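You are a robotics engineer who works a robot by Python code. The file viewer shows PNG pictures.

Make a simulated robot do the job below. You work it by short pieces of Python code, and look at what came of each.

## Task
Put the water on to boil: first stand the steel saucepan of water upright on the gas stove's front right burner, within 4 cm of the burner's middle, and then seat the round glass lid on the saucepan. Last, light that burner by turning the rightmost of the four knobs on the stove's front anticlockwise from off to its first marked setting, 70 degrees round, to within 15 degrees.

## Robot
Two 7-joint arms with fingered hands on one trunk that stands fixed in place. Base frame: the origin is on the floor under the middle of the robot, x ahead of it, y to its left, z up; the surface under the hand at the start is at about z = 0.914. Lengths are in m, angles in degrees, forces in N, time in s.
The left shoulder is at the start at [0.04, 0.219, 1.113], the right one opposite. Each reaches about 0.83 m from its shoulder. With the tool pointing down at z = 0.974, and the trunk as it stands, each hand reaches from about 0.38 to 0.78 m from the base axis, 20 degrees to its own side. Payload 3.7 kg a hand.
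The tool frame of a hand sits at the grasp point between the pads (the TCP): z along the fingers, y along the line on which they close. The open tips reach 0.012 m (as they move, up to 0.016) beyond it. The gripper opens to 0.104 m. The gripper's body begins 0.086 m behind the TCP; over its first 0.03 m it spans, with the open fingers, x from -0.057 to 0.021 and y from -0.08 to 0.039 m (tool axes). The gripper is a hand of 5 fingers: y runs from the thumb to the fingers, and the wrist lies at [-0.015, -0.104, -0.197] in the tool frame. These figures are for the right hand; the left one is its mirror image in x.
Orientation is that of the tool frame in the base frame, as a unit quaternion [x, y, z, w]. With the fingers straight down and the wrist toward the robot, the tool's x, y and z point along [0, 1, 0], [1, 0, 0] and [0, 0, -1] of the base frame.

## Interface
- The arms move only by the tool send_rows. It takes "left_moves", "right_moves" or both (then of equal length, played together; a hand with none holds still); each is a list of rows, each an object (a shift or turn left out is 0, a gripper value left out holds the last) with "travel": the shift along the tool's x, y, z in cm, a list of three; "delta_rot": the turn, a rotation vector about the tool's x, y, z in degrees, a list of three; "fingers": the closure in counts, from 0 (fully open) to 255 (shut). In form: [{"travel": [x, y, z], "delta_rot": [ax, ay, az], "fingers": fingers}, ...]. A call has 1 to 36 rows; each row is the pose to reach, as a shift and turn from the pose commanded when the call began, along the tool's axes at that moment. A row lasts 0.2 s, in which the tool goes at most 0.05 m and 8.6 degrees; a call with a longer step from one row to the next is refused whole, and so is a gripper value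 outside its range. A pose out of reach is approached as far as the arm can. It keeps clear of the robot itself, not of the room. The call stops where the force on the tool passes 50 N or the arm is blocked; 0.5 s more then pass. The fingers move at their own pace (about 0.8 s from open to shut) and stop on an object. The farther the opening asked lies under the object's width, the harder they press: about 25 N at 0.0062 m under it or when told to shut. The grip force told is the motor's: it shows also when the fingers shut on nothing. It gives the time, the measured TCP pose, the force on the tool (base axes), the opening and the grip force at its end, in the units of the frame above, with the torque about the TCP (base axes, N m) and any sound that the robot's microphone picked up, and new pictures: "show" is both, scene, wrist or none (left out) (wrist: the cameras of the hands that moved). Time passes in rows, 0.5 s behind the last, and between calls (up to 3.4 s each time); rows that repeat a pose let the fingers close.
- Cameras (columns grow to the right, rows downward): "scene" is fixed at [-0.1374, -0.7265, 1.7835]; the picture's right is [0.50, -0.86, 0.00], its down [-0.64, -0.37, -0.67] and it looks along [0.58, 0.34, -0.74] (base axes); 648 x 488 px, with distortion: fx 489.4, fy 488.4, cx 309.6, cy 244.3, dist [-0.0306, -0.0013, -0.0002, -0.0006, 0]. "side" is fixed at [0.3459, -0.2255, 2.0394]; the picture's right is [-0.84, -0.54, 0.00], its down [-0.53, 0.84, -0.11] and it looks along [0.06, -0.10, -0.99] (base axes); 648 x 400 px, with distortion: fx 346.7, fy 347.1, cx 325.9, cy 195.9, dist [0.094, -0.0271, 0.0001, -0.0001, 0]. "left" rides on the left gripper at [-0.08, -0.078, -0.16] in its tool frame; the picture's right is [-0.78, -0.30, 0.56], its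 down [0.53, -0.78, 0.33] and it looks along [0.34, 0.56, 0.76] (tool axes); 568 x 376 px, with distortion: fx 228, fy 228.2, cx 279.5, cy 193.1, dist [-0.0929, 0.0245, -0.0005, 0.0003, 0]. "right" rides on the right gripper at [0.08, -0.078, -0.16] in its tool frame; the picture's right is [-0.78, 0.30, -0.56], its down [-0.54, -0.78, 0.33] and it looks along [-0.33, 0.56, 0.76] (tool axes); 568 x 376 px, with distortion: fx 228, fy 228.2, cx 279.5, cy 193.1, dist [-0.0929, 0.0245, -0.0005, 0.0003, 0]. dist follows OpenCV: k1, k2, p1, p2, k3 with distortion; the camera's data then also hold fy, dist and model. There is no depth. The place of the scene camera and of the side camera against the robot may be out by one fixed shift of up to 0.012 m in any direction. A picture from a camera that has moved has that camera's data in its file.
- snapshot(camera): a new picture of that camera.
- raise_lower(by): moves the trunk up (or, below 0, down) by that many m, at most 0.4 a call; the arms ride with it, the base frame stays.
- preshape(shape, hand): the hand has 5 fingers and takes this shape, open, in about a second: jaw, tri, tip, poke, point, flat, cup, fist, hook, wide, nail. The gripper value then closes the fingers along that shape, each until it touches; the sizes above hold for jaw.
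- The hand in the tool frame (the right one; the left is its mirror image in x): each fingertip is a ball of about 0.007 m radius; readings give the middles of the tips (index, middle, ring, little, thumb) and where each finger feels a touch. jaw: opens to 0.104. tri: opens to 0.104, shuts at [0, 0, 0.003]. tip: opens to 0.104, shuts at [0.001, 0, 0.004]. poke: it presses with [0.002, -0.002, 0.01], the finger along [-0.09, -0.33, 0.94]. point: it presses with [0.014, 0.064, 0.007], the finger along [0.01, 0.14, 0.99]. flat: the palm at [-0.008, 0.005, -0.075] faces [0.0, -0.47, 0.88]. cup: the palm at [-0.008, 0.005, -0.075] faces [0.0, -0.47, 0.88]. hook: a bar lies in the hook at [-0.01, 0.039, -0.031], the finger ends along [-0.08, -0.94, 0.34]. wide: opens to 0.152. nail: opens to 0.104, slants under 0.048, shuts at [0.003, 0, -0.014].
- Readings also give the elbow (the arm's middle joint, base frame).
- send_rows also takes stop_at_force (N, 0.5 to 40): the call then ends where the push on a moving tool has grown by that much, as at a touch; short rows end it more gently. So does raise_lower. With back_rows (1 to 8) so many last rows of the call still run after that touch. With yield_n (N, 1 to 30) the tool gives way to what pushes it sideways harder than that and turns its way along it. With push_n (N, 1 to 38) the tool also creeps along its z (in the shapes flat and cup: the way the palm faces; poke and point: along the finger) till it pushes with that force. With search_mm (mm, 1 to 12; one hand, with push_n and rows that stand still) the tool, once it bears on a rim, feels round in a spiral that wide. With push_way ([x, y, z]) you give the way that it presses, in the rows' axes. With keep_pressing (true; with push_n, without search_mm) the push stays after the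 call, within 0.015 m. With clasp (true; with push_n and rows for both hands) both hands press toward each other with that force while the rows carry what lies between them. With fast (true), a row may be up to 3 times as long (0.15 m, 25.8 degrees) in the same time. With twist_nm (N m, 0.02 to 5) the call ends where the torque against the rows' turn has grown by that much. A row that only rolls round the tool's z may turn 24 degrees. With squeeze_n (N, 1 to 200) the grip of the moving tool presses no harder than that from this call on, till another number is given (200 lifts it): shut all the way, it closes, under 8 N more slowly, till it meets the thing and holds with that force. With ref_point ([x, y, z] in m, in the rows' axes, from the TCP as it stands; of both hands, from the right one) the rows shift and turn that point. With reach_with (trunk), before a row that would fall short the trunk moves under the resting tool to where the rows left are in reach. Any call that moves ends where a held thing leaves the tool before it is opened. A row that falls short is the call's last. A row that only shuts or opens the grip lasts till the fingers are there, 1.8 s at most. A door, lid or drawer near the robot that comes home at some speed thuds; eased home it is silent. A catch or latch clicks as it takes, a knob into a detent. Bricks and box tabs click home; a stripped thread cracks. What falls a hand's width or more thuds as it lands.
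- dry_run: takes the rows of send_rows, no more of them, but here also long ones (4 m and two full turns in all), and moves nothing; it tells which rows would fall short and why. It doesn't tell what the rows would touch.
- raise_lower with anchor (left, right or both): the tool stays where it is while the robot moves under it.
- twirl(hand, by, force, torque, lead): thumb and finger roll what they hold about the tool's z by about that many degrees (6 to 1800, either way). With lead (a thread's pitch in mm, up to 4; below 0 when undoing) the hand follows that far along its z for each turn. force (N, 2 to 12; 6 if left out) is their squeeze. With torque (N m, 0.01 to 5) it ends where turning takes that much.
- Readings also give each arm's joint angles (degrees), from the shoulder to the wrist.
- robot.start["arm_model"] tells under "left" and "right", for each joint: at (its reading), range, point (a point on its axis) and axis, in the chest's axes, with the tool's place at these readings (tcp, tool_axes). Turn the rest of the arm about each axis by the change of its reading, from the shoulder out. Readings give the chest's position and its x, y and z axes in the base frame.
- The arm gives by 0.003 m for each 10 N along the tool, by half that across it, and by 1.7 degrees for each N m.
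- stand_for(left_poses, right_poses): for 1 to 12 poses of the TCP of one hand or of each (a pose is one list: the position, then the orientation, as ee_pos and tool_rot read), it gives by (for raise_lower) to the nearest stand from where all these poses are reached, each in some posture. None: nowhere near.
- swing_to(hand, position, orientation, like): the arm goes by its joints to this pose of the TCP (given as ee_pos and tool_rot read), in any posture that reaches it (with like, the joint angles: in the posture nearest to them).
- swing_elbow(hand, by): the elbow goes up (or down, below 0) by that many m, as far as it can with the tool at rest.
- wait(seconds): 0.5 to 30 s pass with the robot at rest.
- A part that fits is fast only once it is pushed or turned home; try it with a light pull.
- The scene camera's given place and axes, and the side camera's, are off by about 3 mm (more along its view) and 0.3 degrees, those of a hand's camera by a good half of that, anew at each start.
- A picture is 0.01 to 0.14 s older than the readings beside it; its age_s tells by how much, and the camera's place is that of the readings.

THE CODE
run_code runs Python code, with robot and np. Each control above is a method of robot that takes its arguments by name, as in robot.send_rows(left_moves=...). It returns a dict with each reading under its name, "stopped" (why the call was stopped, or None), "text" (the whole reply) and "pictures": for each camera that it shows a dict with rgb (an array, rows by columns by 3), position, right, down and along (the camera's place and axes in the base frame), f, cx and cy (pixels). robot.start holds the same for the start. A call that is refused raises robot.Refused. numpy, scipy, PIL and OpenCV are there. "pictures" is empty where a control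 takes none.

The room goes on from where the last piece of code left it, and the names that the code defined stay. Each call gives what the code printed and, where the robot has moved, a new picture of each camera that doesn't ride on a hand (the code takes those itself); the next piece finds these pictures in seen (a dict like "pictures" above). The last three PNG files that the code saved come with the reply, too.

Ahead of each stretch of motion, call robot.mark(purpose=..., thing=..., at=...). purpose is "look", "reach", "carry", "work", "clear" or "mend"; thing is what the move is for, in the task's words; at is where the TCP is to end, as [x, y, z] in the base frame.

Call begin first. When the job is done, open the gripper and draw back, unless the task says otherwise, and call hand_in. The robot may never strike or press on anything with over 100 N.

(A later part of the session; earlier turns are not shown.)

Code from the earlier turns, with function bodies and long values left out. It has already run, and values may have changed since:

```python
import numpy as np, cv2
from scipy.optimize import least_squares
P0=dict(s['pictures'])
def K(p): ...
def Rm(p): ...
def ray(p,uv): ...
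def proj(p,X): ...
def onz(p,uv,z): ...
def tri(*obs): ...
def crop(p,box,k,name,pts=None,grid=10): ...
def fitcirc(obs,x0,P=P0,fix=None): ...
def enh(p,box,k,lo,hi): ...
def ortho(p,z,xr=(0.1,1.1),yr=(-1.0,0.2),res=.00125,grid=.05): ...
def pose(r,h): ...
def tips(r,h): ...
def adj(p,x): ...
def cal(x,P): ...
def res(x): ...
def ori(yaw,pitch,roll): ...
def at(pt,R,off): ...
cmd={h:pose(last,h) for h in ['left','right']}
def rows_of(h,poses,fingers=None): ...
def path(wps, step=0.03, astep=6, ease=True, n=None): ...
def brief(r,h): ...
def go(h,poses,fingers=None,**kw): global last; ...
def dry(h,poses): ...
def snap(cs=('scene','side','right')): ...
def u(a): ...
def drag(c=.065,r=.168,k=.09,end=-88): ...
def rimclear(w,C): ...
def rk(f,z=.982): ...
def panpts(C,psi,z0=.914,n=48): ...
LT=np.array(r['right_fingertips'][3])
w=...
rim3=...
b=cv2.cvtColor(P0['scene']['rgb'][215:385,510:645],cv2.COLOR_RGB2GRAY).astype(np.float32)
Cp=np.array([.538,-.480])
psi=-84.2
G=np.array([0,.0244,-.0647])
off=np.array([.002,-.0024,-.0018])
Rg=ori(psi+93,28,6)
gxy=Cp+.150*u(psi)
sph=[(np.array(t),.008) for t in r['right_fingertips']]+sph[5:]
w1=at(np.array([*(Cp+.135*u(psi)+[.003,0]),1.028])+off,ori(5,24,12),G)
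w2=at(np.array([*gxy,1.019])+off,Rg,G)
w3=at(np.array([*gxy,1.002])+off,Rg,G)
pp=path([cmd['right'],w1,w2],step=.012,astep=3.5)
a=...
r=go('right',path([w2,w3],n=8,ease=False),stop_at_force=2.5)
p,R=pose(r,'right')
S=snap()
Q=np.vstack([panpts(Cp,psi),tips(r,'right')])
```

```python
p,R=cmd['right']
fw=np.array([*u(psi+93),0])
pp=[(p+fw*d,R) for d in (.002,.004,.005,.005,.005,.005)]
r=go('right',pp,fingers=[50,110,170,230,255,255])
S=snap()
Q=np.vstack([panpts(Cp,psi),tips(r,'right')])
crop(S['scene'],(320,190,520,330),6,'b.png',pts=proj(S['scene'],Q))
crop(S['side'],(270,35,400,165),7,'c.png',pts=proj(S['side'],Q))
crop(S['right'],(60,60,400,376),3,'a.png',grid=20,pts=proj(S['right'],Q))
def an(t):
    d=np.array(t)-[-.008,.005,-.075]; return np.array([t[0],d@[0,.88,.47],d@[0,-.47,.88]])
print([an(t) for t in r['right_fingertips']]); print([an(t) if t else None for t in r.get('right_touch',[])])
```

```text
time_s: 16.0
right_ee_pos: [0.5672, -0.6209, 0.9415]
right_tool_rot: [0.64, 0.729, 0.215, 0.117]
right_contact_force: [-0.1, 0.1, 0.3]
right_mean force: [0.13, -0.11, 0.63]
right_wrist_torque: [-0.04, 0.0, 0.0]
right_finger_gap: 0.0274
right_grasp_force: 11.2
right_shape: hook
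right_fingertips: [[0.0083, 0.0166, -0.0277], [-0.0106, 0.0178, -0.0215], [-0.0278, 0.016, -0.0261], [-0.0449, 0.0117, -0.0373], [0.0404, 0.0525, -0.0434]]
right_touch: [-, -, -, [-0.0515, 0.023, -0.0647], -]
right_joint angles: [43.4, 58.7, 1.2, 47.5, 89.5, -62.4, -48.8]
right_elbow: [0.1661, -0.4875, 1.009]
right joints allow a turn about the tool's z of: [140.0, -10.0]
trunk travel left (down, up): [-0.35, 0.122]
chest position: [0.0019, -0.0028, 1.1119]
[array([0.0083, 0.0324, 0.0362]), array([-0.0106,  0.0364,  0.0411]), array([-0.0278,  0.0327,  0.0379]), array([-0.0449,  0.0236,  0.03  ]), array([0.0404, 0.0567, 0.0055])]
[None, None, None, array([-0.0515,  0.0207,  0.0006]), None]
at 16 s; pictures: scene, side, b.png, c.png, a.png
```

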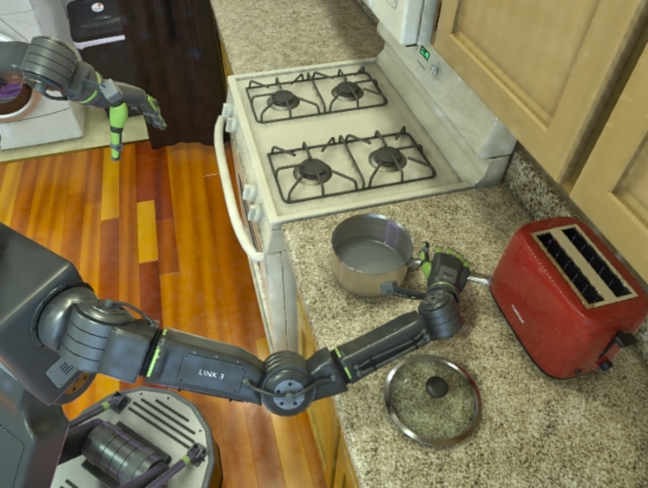

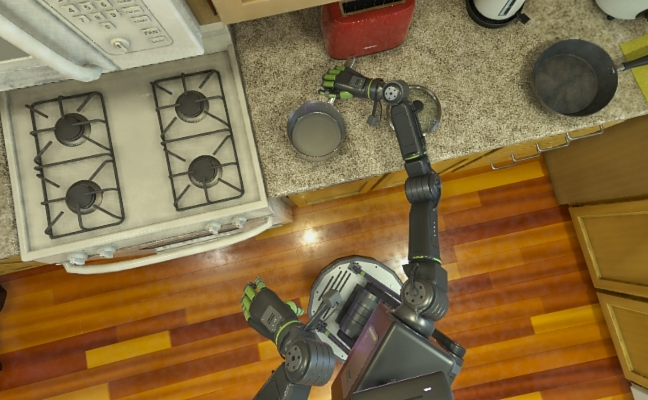

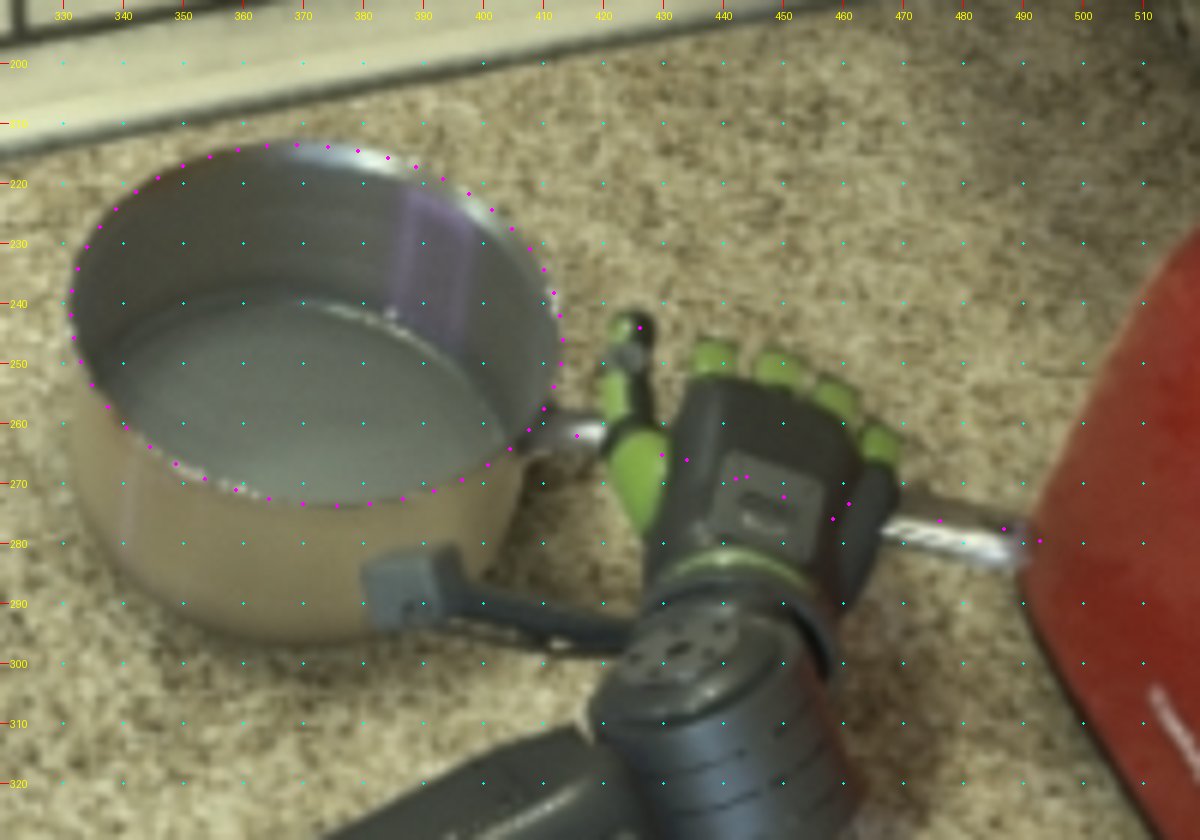

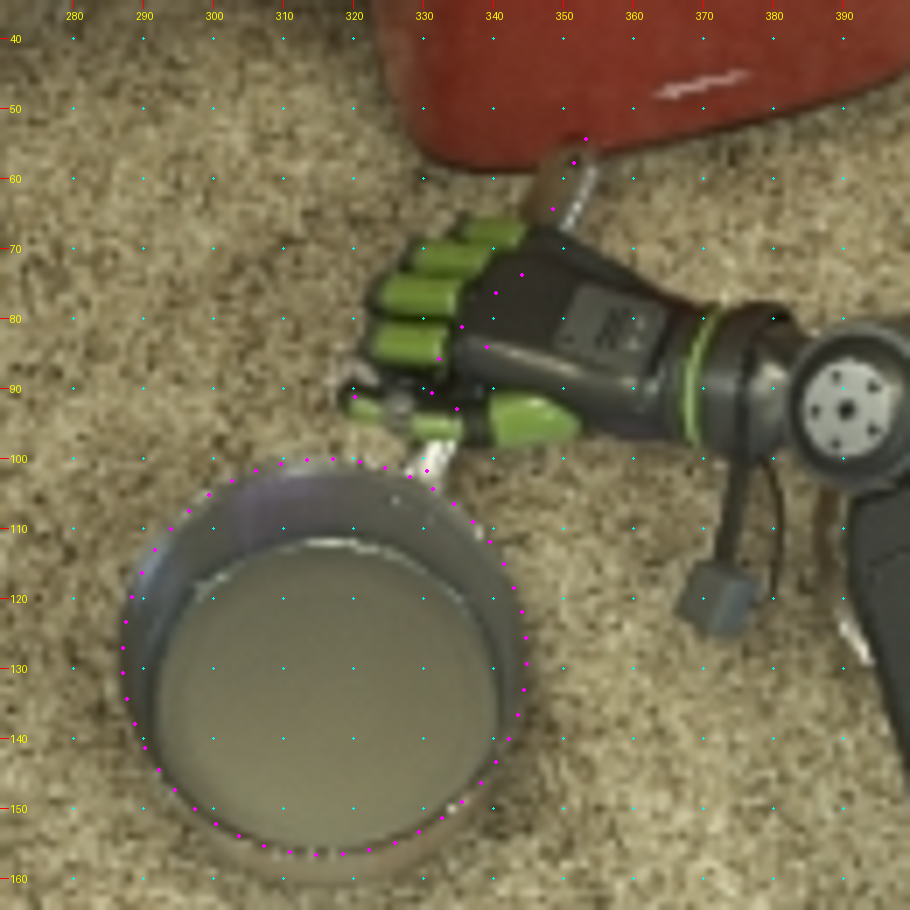

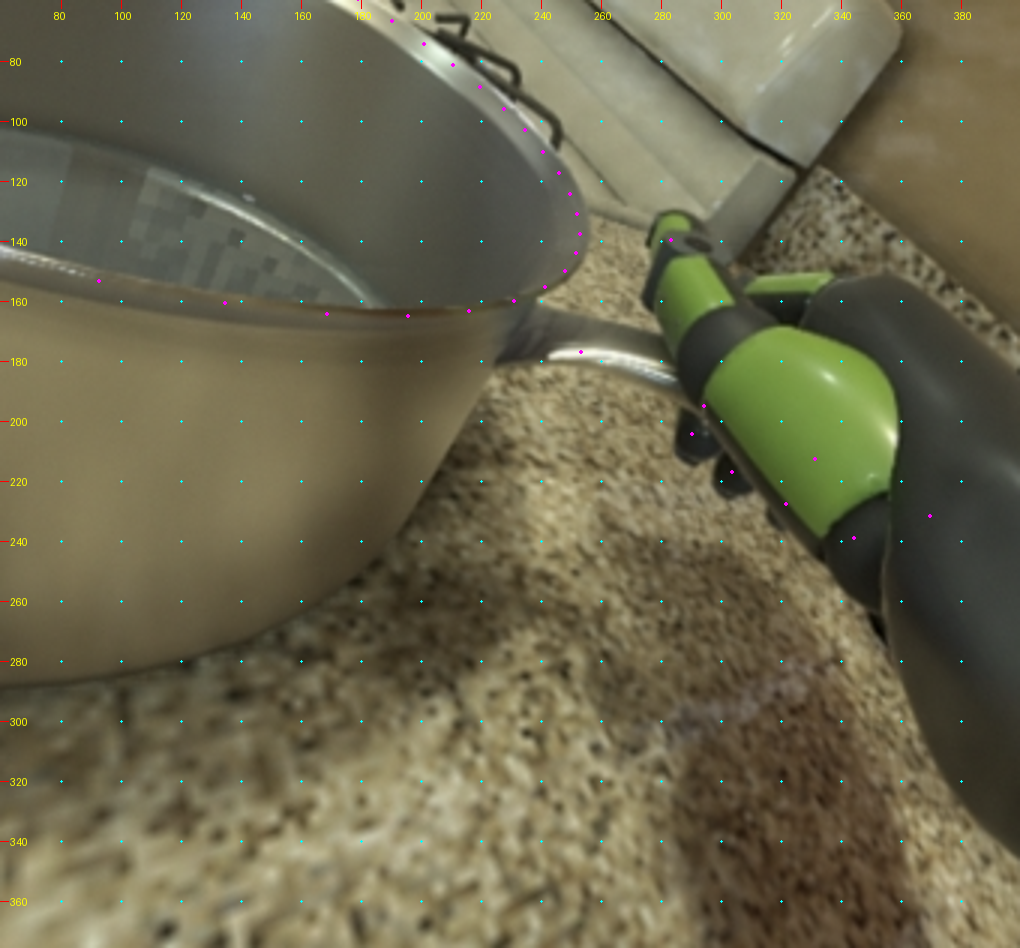

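```python
r=robot.wait(seconds=0.5); last=r; brief(r,'right')
print([an(t) for t in r['right_fingertips']]); print([an(t) if t else None for t in r.get('right_touch',[])])
S=snap()
Q=np.vstack([panpts(Cp,psi),tips(r,'right')])
crop(S['right'],(200,100,400,290),5,'a.png',grid=20,pts=proj(S['right'],Q))
```

```text
stopped: None  t 16.5
   right_ee_pos [0.5672, -0.6209, 0.9415]
   right_tool_rot [0.64, 0.729, 0.215, 0.117]
   right_contact_force [0.1, 0.3, 1.1]
   right_mean force [0.15, 0.35, 0.71]
   right_wrist_torque [-0.02, -0.01, 0.01]
   right_finger_gap 0.0262
   right_grasp_force 10.8
   right_shape hook
   right_fingertips [[0.0083, 0.0159, -0.0294], [-0.0093, 0.0177, -0.023], [-0.0271, 0.0148, -0.0279], [-0.0449, 0.0117, -0.0373], [0.0397, 0.053, -0.0428]]
   right_touch [None, None, None, [-0.0505, 0.0232, -0.0652], None]
   right_joint angles [43.4, 58.8, 1.2, 47.5, 89.5, -62.4, -48.8]
   right_elbow [0.1661, -0.4875, 1.009]
   chest position [0.0019, -0.0028, 1.1119]
[array([0.0083, 0.031 , 0.035 ]), array([-0.0093,  0.0356,  0.0398]), array([-0.0271,  0.0308,  0.0368]), array([-0.0449,  0.0236,  0.03  ]), array([0.0397, 0.0574, 0.0058])]
[None, None, None, array([-0.0505,  0.0206,  0.0001]), None]
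at 16 s; pictures: scene, side, a.png
```

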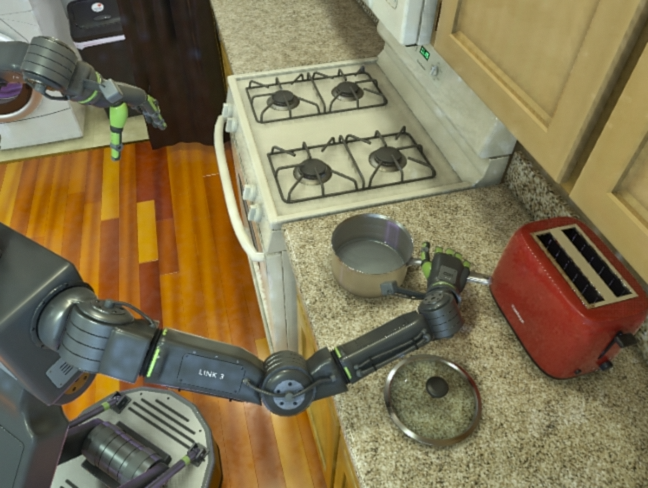

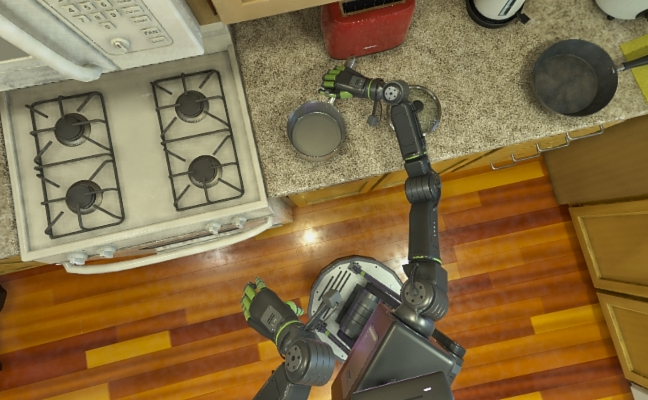

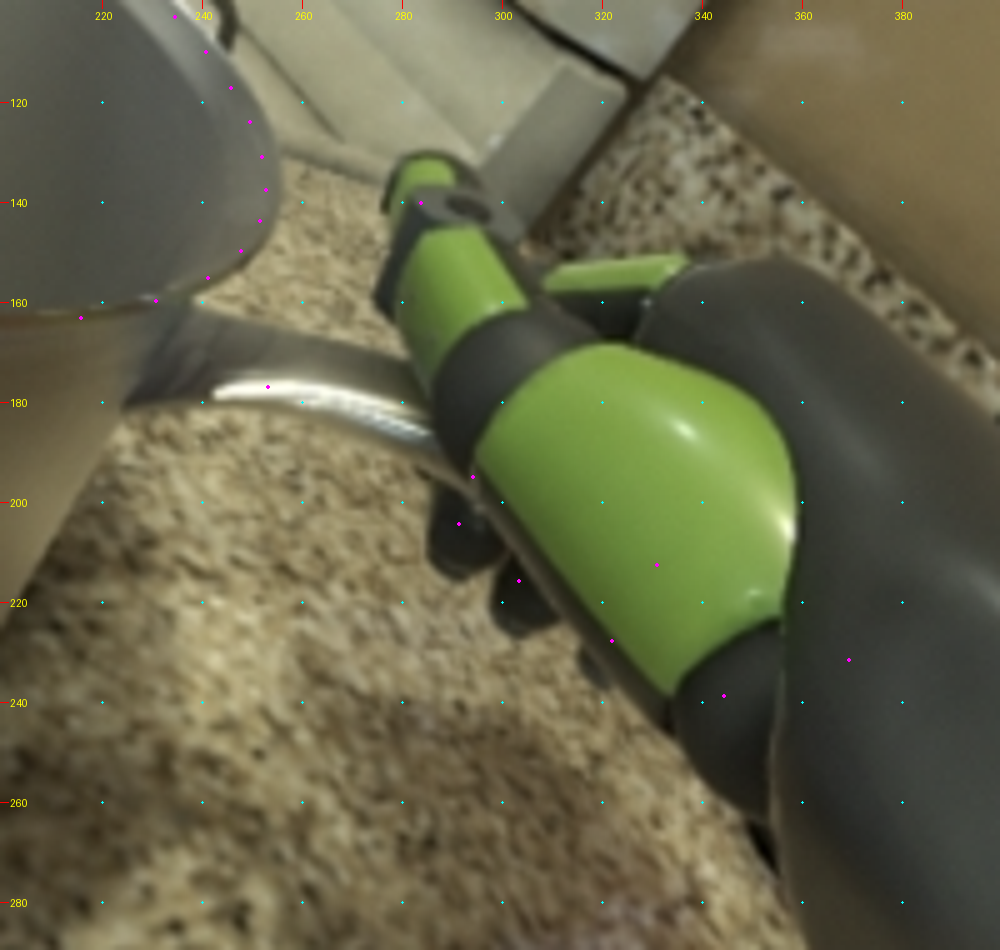

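```python
r=go('right',[cmd['right']],fingers=255,squeeze_n=200)
print([an(t) for t in r['right_fingertips']]); print([an(t) if t else None for t in r.get('right_touch',[])])
```

```text
time_s: 17.2
right_ee_pos: [0.5672, -0.6209, 0.9415]
right_tool_rot: [0.64, 0.729, 0.215, 0.117]
right_contact_force: [-0.5, 0.2, 0.1]
right_mean force: [0.04, 0.33, 0.49]
right_wrist_torque: [-0.03, 0.02, 0.02]
right_finger_gap: 0.0248
right_grasp_force: 11.0
right_shape: hook
right_fingertips: [[0.008, 0.0139, -0.0312], [-0.0104, 0.0148, -0.0243], [-0.0269, 0.0129, -0.0293], [-0.0449, 0.0117, -0.0373], [0.0397, 0.053, -0.0428]]
right_touch: [-, -, -, [-0.0512, 0.0233, -0.065], -]
right_joint angles: [43.4, 58.8, 1.2, 47.5, 89.5, -62.4, -48.8]
right_elbow: [0.1661, -0.4875, 1.009]
right joints allow a turn about the tool's z of: [140.0, -10.0]
trunk travel left (down, up): [-0.35, 0.122]
chest position: [0.0019, -0.0028, 1.1119]
[array([0.008 , 0.0284, 0.0344]), array([-0.0104,  0.0325,  0.04  ]), array([-0.0269,  0.0284,  0.0365]), array([-0.0449,  0.0236,  0.03  ]), array([0.0397, 0.0574, 0.0058])]
[None, None, None, array([-0.0512,  0.0208,  0.0002]), None]
at 17 s; pictures: scene, side
```

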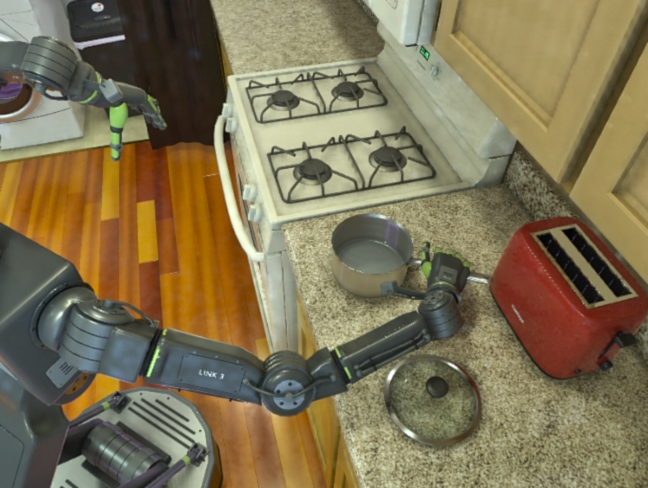

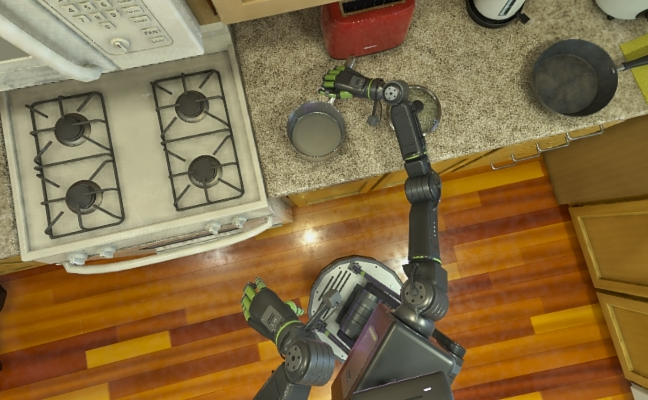

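```python
for i in range(4):
    r=robot.wait(seconds=1.5); last=r
    print(r['time_s'],r['right_finger_gap'],r['right_grasp_force'],r['right_mean force'],r['right_wrist_torque'])
    print(' tips',[an(t) for t in r['right_fingertips']]); print(' touch',[an(t) if t else None for t in r.get('right_touch',[])])
    t=r.get('right_touch',[None]*5)
    if (t[0] and t[1]) or (i>0 and abs(g0-r['right_finger_gap'])<.0004): break
    g0=r['right_finger_gap']
S=snap()
Q=np.vstack([panpts(Cp,psi),tips(r,'right')])
crop(S['right'],(200,100,400,290),5,'a.png',grid=20,pts=proj(S['right'],Q))
crop(S['scene'],(320,190,520,330),6,'b.png',pts=proj(S['scene'],Q))
```

```text
18.7 0.022 11.0 [0.35, 0.25, 0.5] [-0.03, 0.04, 0.02]
 tips [array([0.0088, 0.0234, 0.0323]), array([-0.0096,  0.0271,  0.038 ]), array([-0.027 ,  0.023 ,  0.0353]), array([-0.0449,  0.0236,  0.03  ]), array([0.0397, 0.0574, 0.0058])]
 touch [None, None, None, array([-0.0504,  0.0204,  0.0011]), None]
20.2 0.0192 11.1 [0.51, -0.04, 0.54] [-0.06, 0.04, -0.02]
 tips [array([0.0072, 0.0181, 0.032 ]), array([-0.0103,  0.0225,  0.0351]), array([-0.027 ,  0.0173,  0.0331]), array([-0.0447,  0.0237,  0.031 ]), array([0.0397, 0.0574, 0.0058])]
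 touch []
21.7 0.0112 25.1 [0.92, 0.07, 1.08] [-0.14, 0.03, 0.05]
 tips [array([0.0072, 0.011 , 0.0259]), array([-0.0102,  0.0135,  0.0292]), array([-0.0266,  0.0111,  0.0286]), array([-0.0452,  0.0159,  0.0274]), array([0.0397, 0.0574, 0.0058])]
 touch [array([0.0079, 0.0116, 0.0194]), None, None, array([-0.0505,  0.0203,  0.0013]), None]
23.2 0.0057 25.2 [0.81, 0.63, 0.24] [-0.18, -0.19, 0.1]
 tips [array([0.0073, 0.0055, 0.0226]), array([-0.0098,  0.0062,  0.0227]), array([-0.0274,  0.0042,  0.0214]), array([-0.0453,  0.0117,  0.0272]), array([0.0482, 0.0539, 0.0078])]
 touch [array([0.0071, 0.006 , 0.0178]), array([-0.0102,  0.0069,  0.0177]), array([-0.0256,  0.0062,  0.0159]), array([-0.0526,  0.0169, -0.0005]), array([0.0322, 0.0132, 0.013 ])]
at 23 s; pictures: scene, side, a.png, b.png
```

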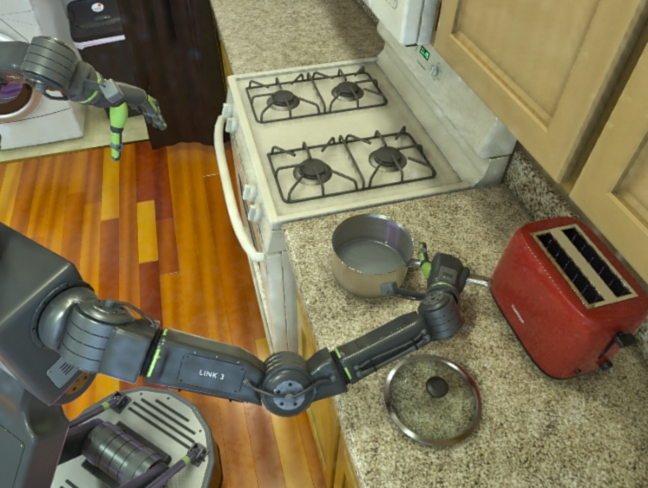

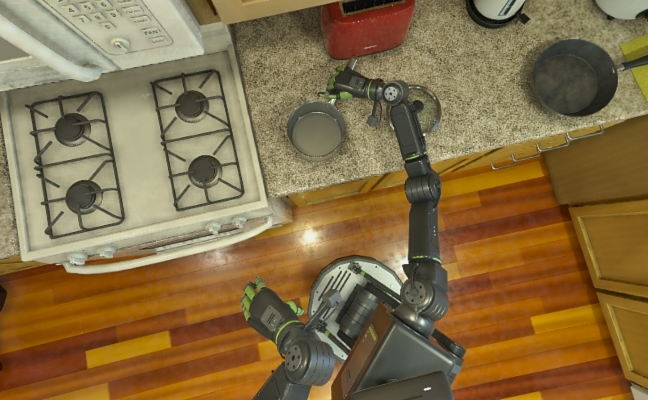

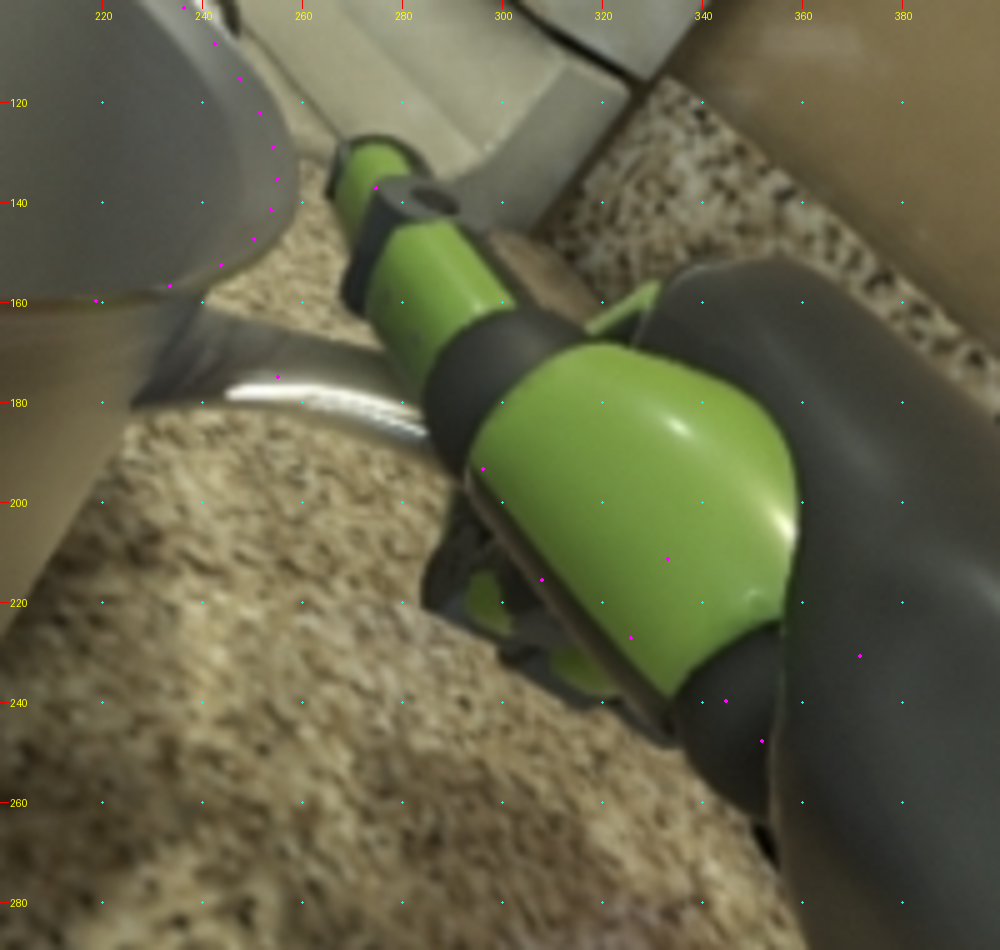

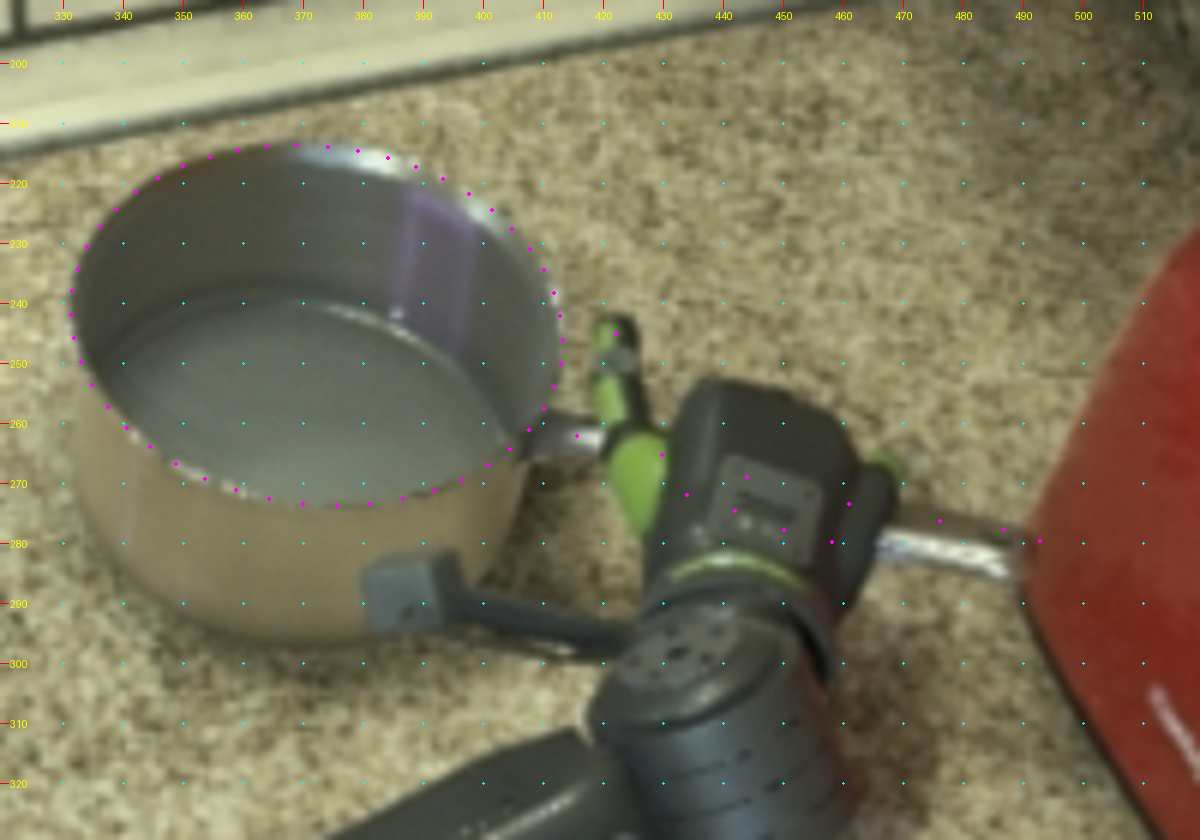

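```python
p,R=pose(r,'right'); grasp0=(p.copy(),R)
p,R=cmd['right']
g=p+R.apply(G)
robot.mark(purpose='carry',thing='steel saucepan',at=[0.70,-0.30,0.97])
up=at(g+[0,0,.035],ori(psi+93,28,9),G)
pp=path([cmd['right'],up],n=7)
r=go('right',pp)
print(' tips',[an(t) for t in r['right_fingertips']]); print(' touch',[an(t) if t else None for t in r.get('right_touch',[])])
S=snap()
def held(r):
    p,R=pose(r,'right'); return p+R.apply(grasp0[1].inv().apply(panpts(Cp,psi)-grasp0[0]))
Q=held(r)
crop(S['scene'],(320,180,520,320),6,'b.png',pts=proj(S['scene'],Q))
crop(S['side'],(270,35,400,165),7,'c.png',pts=proj(S['side'],Q))
crop(S['right'],(0,0,400,376),3,'a.png',grid=20,pts=proj(S['right'],Q))
```

```text
time_s: 25.8
right_ee_pos: [0.5673, -0.6169, 0.9778]
right_tool_rot: [0.643, 0.723, 0.232, 0.102]
right_contact_force: [-0.3, -0.3, -7.7]
right_wrist_torque: [-0.9, -0.19, 0.01]
right_finger_gap: 0.003
right_grasp_force: 25.3
right_shape: hook
right_fingertips: [[0.0078, -0.0056, -0.0555], [-0.0108, -0.0046, -0.0547], [-0.0268, -0.005, -0.0617], [-0.0441, 0.0001, -0.0529], [0.0385, 0.0526, -0.0443]]
right_touch: [[0.0072, -0.0005, -0.0543], [-0.0099, -0.0002, -0.0571], [-0.0259, -0.0022, -0.0633], [-0.049, 0.0151, -0.0707], -]
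right_joint angles: [47.6, 60.0, 0.0, 48.5, 88.4, -65.6, -43.5]
right_elbow: [0.1714, -0.4944, 1.02]
right joints allow a turn about the tool's z of: [140.0, -20.0]
trunk travel left (down, up): [-0.35, 0.122]
chest position: [0.0025, -0.0031, 1.1117]
 tips [array([ 0.0078, -0.0002,  0.0221]), array([-0.0108,  0.0011,  0.0224]), array([-0.0268, -0.0025,  0.0164]), array([-0.0441,  0.0061,  0.0218]), array([0.0385, 0.0563, 0.0046])]
 touch [array([0.0072, 0.0049, 0.0208]), array([-0.0099,  0.0038,  0.0182]), array([-0.0259, -0.0008,  0.0137]), array([-0.049 ,  0.0109, -0.001 ]), None]
at 26 s; pictures: scene, side, b.png, c.png, a.png
```

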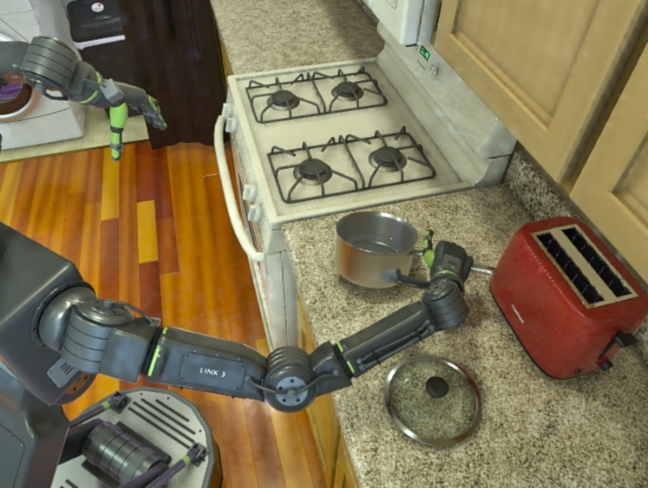

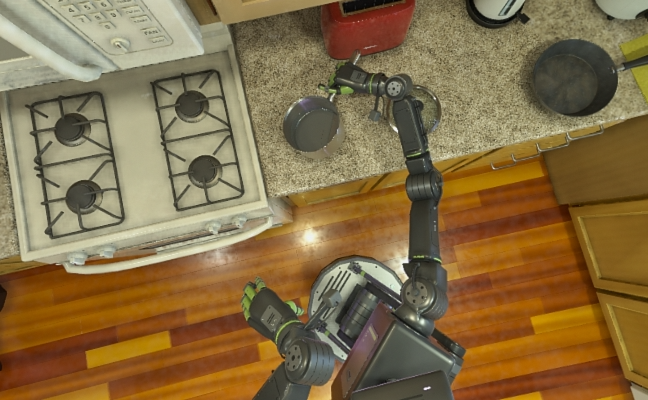

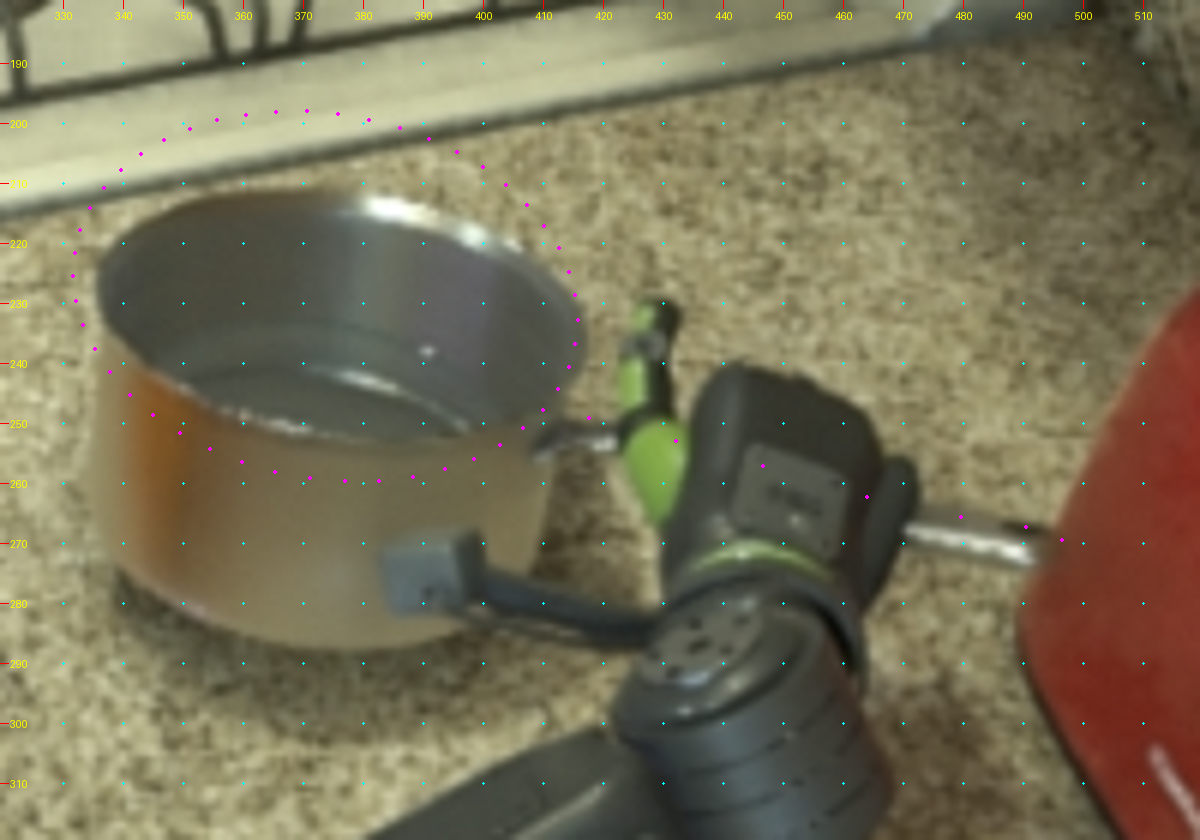

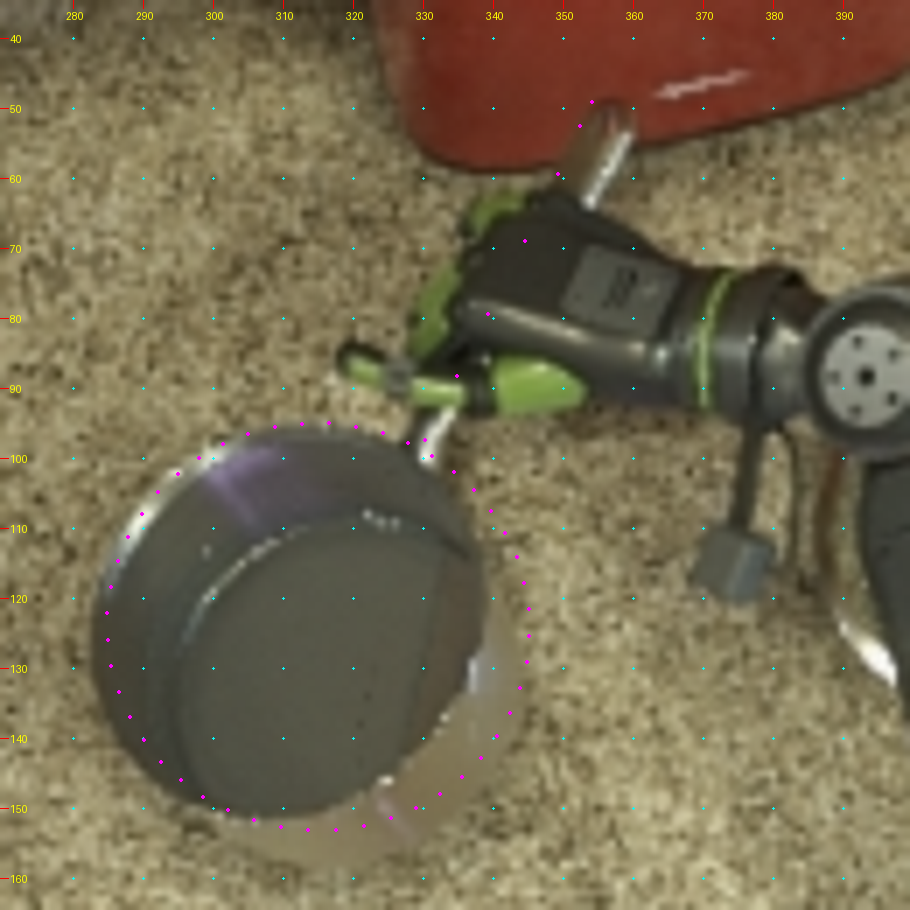

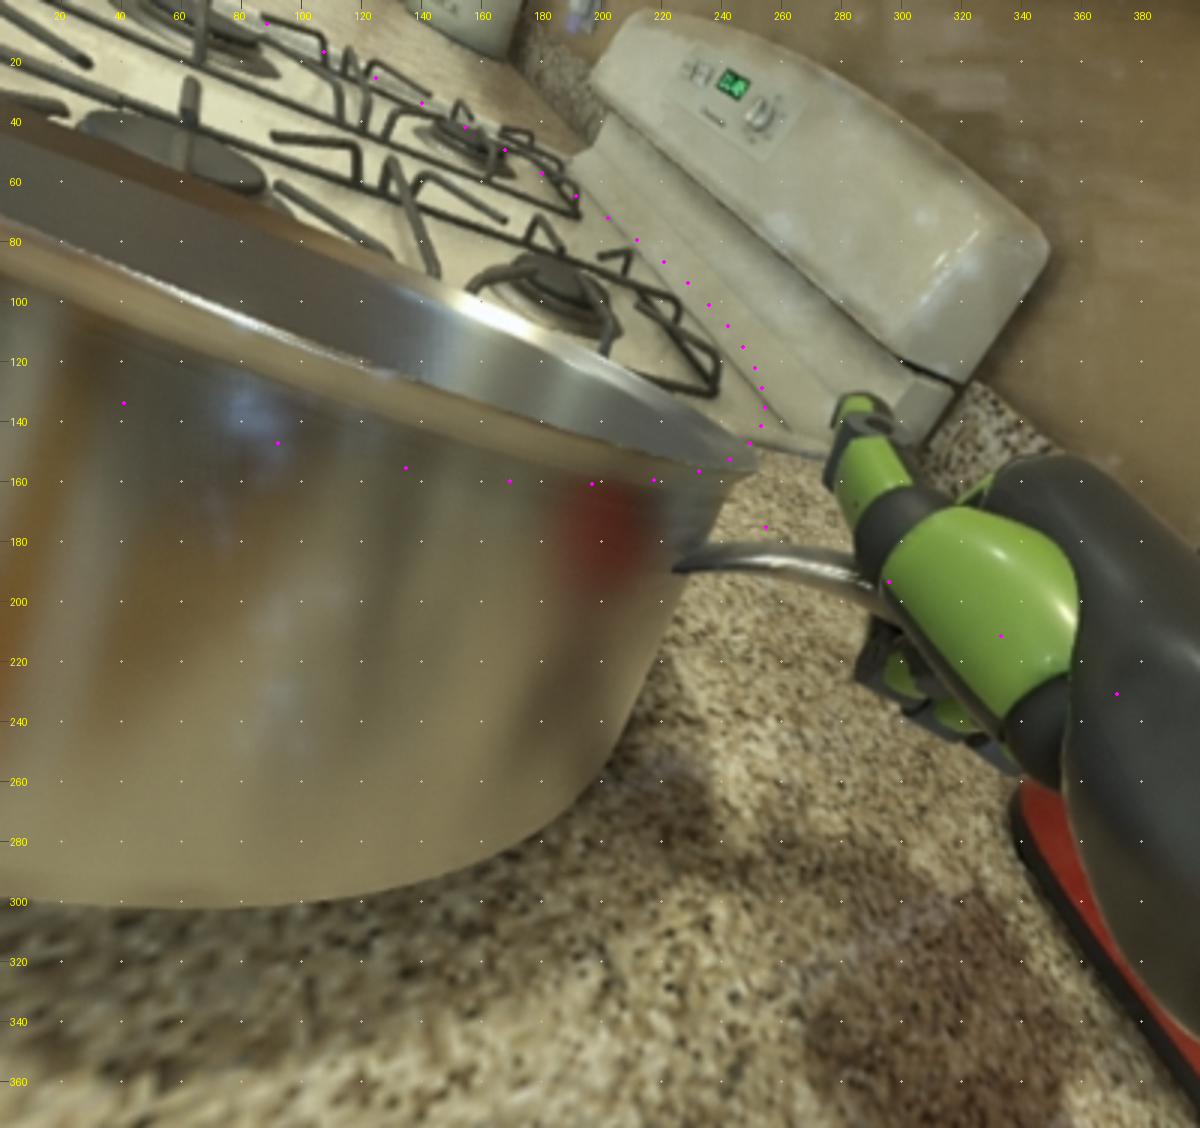

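```python
from scipy.spatial import cKDTree
ang=np.radians(np.arange(0,360,.5))
def circ(c,n,rad):
    n=np.array(n)/np.linalg.norm(n); a=np.cross(n,[0,1,0]);a/=np.linalg.norm(a);b=np.cross(n,a)
    return c+rad*(np.outer(np.cos(ang),a)+np.outer(np.sin(ang),b))
def fit6(obs,P,c0,rad=.0892,n0=(0,0),free=False):
    def res(x):
        pts=circ(x[:3],[x[3],x[4],1],x[5] if free else rad); r=[]
        for c,uv in obs.items():
            cam=(pts-P[c]['position'])@Rm(P[c]).T
            ok=(cam[:,2]>.01)&(np.hypot(cam[:,0],cam[:,1])<1.9*cam[:,2])
            q=proj(P[c],pts[ok]); uv=np.array(uv,float)
            d,i=cKDTree(q).query(uv); i=np.clip(i,1,len(q)-2); t=q[i+1]-q[i-1]; t/=np.linalg.norm(t,axis=1)[:,None]+1e-9
            e=(uv-q[i])[:,0]*t[:,1]-(uv-q[i])[:,1]*t[:,0]
            r+=list(e/(.6 if c in('scene','side') else 3.))
        return np.array(r)
    o=least_squares(res,[*c0,*n0,rad],x_scale=[.01,.01,.01,.1,.1,.01],diff_step=None)
    n=np.array([o.x[3],o.x[4],1]);n/=np.linalg.norm(n)
    print('centre',o.x[:3],'normal',n,'tilt',np.degrees(np.arccos(n[2])).round(1),'rms',np.std(o.fun).round(2),'rad',o.x[5].round(4))
    return o.x[:3],n
ob={'scene':[(335.5,227),(339,220),(350,213.5),(365,211),(382,211.7),(398,216),(410,223.5),(417,235),(414,244),(405,250.5),(392,253.5),(378,254),(362,250.5),(348,244),(338,235)],
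'side':[(282.5,127),(285,114),(291,105),(300,98),(313,95),(326,98),(335,106),(338.8,119),(337.5,131),(332,140),(324,147),(310,151.5),(297,148.5),(287,140)],
'right':[(5,34.5),(50,51),(100,71),(150,93),(200,117),(230,135),(252,153),(240,158),(200,152),(150,135.5),(100,116),(50,97),(5,79)]}
c1,n1=fit6(ob,S,[.55,-.48,1.03],n0=(.3,0))
fit6({k:ob[k] for k in ['scene','side']},S,[.55,-.48,1.03],n0=(.3,0))
print('lowest',circ(c1-n1*.091,n1,.078)[:,2].min())
print(tri((S['scene'],(493,270)),(S['side'],(356.5,52.5))))
Q=np.vstack([circ(c1,n1,.0892)[::12],circ(c1-n1*.088,n1,.082)[::12]])
crop(S['scene'],(320,180,520,320),6,'b.png',pts=proj(S['scene'],Q))
crop(S['right'],(0,0,400,376),2,'a.png',grid=20,pts=proj(S['right'],Q))
```

```text
Traceback (most recent call last):
  File "code24", line 25, in <module>
    c1,n1=fit6(ob,S,[.55,-.48,1.03],n0=(.3,0))
          ~~~~^^^^^^^^^^^^^^^^^^^^^^^^^^^^^^^^
  File "code24", line 18, in fit6
    o=least_squares(res,[*c0,*n0,rad],x_scale=[.01,.01,.01,.1,.1,.01],diff_step=None)
  File "code24", line 13, in res
    q=proj(P[c],pts[ok]); uv=np.array(uv,float)
  File "code2", line 14, in proj
    return cv2.projectPoints(c,np.zeros(3),np.zeros(3),K(p),np.array(p['dist']))[0][:,0]
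           ~~~~~~~~~~~~~~~~~~~~~~~~~~~~~~~~~~~~~~~~~~~~~~~~~~~~~~~~~~~~~~~~~~~~~~~~^^^^^
TypeError: 'NoneType' object is not subscriptable
at 26 s; pictures: none, as the robot has not moved
```

```python
def fit6(obs,P,c0,rad=.0892,n0=(0,0),free=False):
    x0=np.array([*c0,*n0,rad])
    def res(dx):
        x=x0+dx
        pts=circ(x[:3],[x[3],x[4],1],x[5] if free else rad); r=[]
        for c,uv in obs.items():
            cam=(pts-P[c]['position'])@Rm(P[c]).T
            ok=(cam[:,2]>.01)&(np.hypot(cam[:,0],cam[:,1])<1.9*cam[:,2])
            q=proj(P[c],pts[ok]); uv=np.array(uv,float)
            d,i=cKDTree(q).query(uv); i=np.clip(i,1,len(q)-2); t=q[i+1]-q[i-1]; t/=np.linalg.norm(t,axis=1)[:,None]+1e-9
            e=(uv-q[i])[:,0]*t[:,1]-(uv-q[i])[:,1]*t[:,0]
            r+=list(e/(.6 if c in('scene','side') else 3.))
        return np.r_[r,dx[5]/.02]
    b=np.array([.03,.03,.03,.3,.3,.01])
    o=least_squares(res,np.zeros(6),x_scale=[.003,.003,.003,.03,.03,.003],bounds=(-b,b),loss='soft_l1')
    x=x0+o.x
    n=np.array([x[3],x[4],1]);n/=np.linalg.norm(n)
    print('centre',x[:3],'normal',n,'tilt',np.degrees(np.arccos(n[2])).round(1),'rms',np.std(o.fun).round(2),'rad',x[5].round(4))
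    return x[:3],n
c2,n2=fit6({k:ob[k] for k in ['scene','side']},S,[.55,-.48,1.03],n0=(.3,0))
c1,n1=fit6(ob,S,c2,n0=n2[:2]/n2[2])
print('lowest',circ(c1-n1*.091,n1,.078)[:,2].min())
print(tri((S['scene'],(493,270)),(S['side'],(356.5,52.5))))
Q=np.vstack([circ(c1,n1,.0892)[::12],circ(c1-n1*.088,n1,.082)[::12]])
crop(S['scene'],(320,180,520,320),6,'b.png',pts=proj(S['scene'],Q))
crop(S['right'],(0,0,400,376),2,'a.png',grid=20,pts=proj(S['right'],Q))
```

```text
centre [ 0.5577 -0.4796  1.0224] normal [0.2508 0.0831 0.9645] tilt 15.3 rms 0.68 rad 0.0892
centre [ 0.5565 -0.4799  1.0249] normal [0.2577 0.0829 0.9627] tilt 15.7 rms 0.79 rad 0.0892
lowest 0.9162094389593736
(array([ 0.5512, -0.7276,  1.0473]), [[-0.7, 0.2], [-0.0, -0.5]])
at 26 s; pictures: b.png, a.png
```

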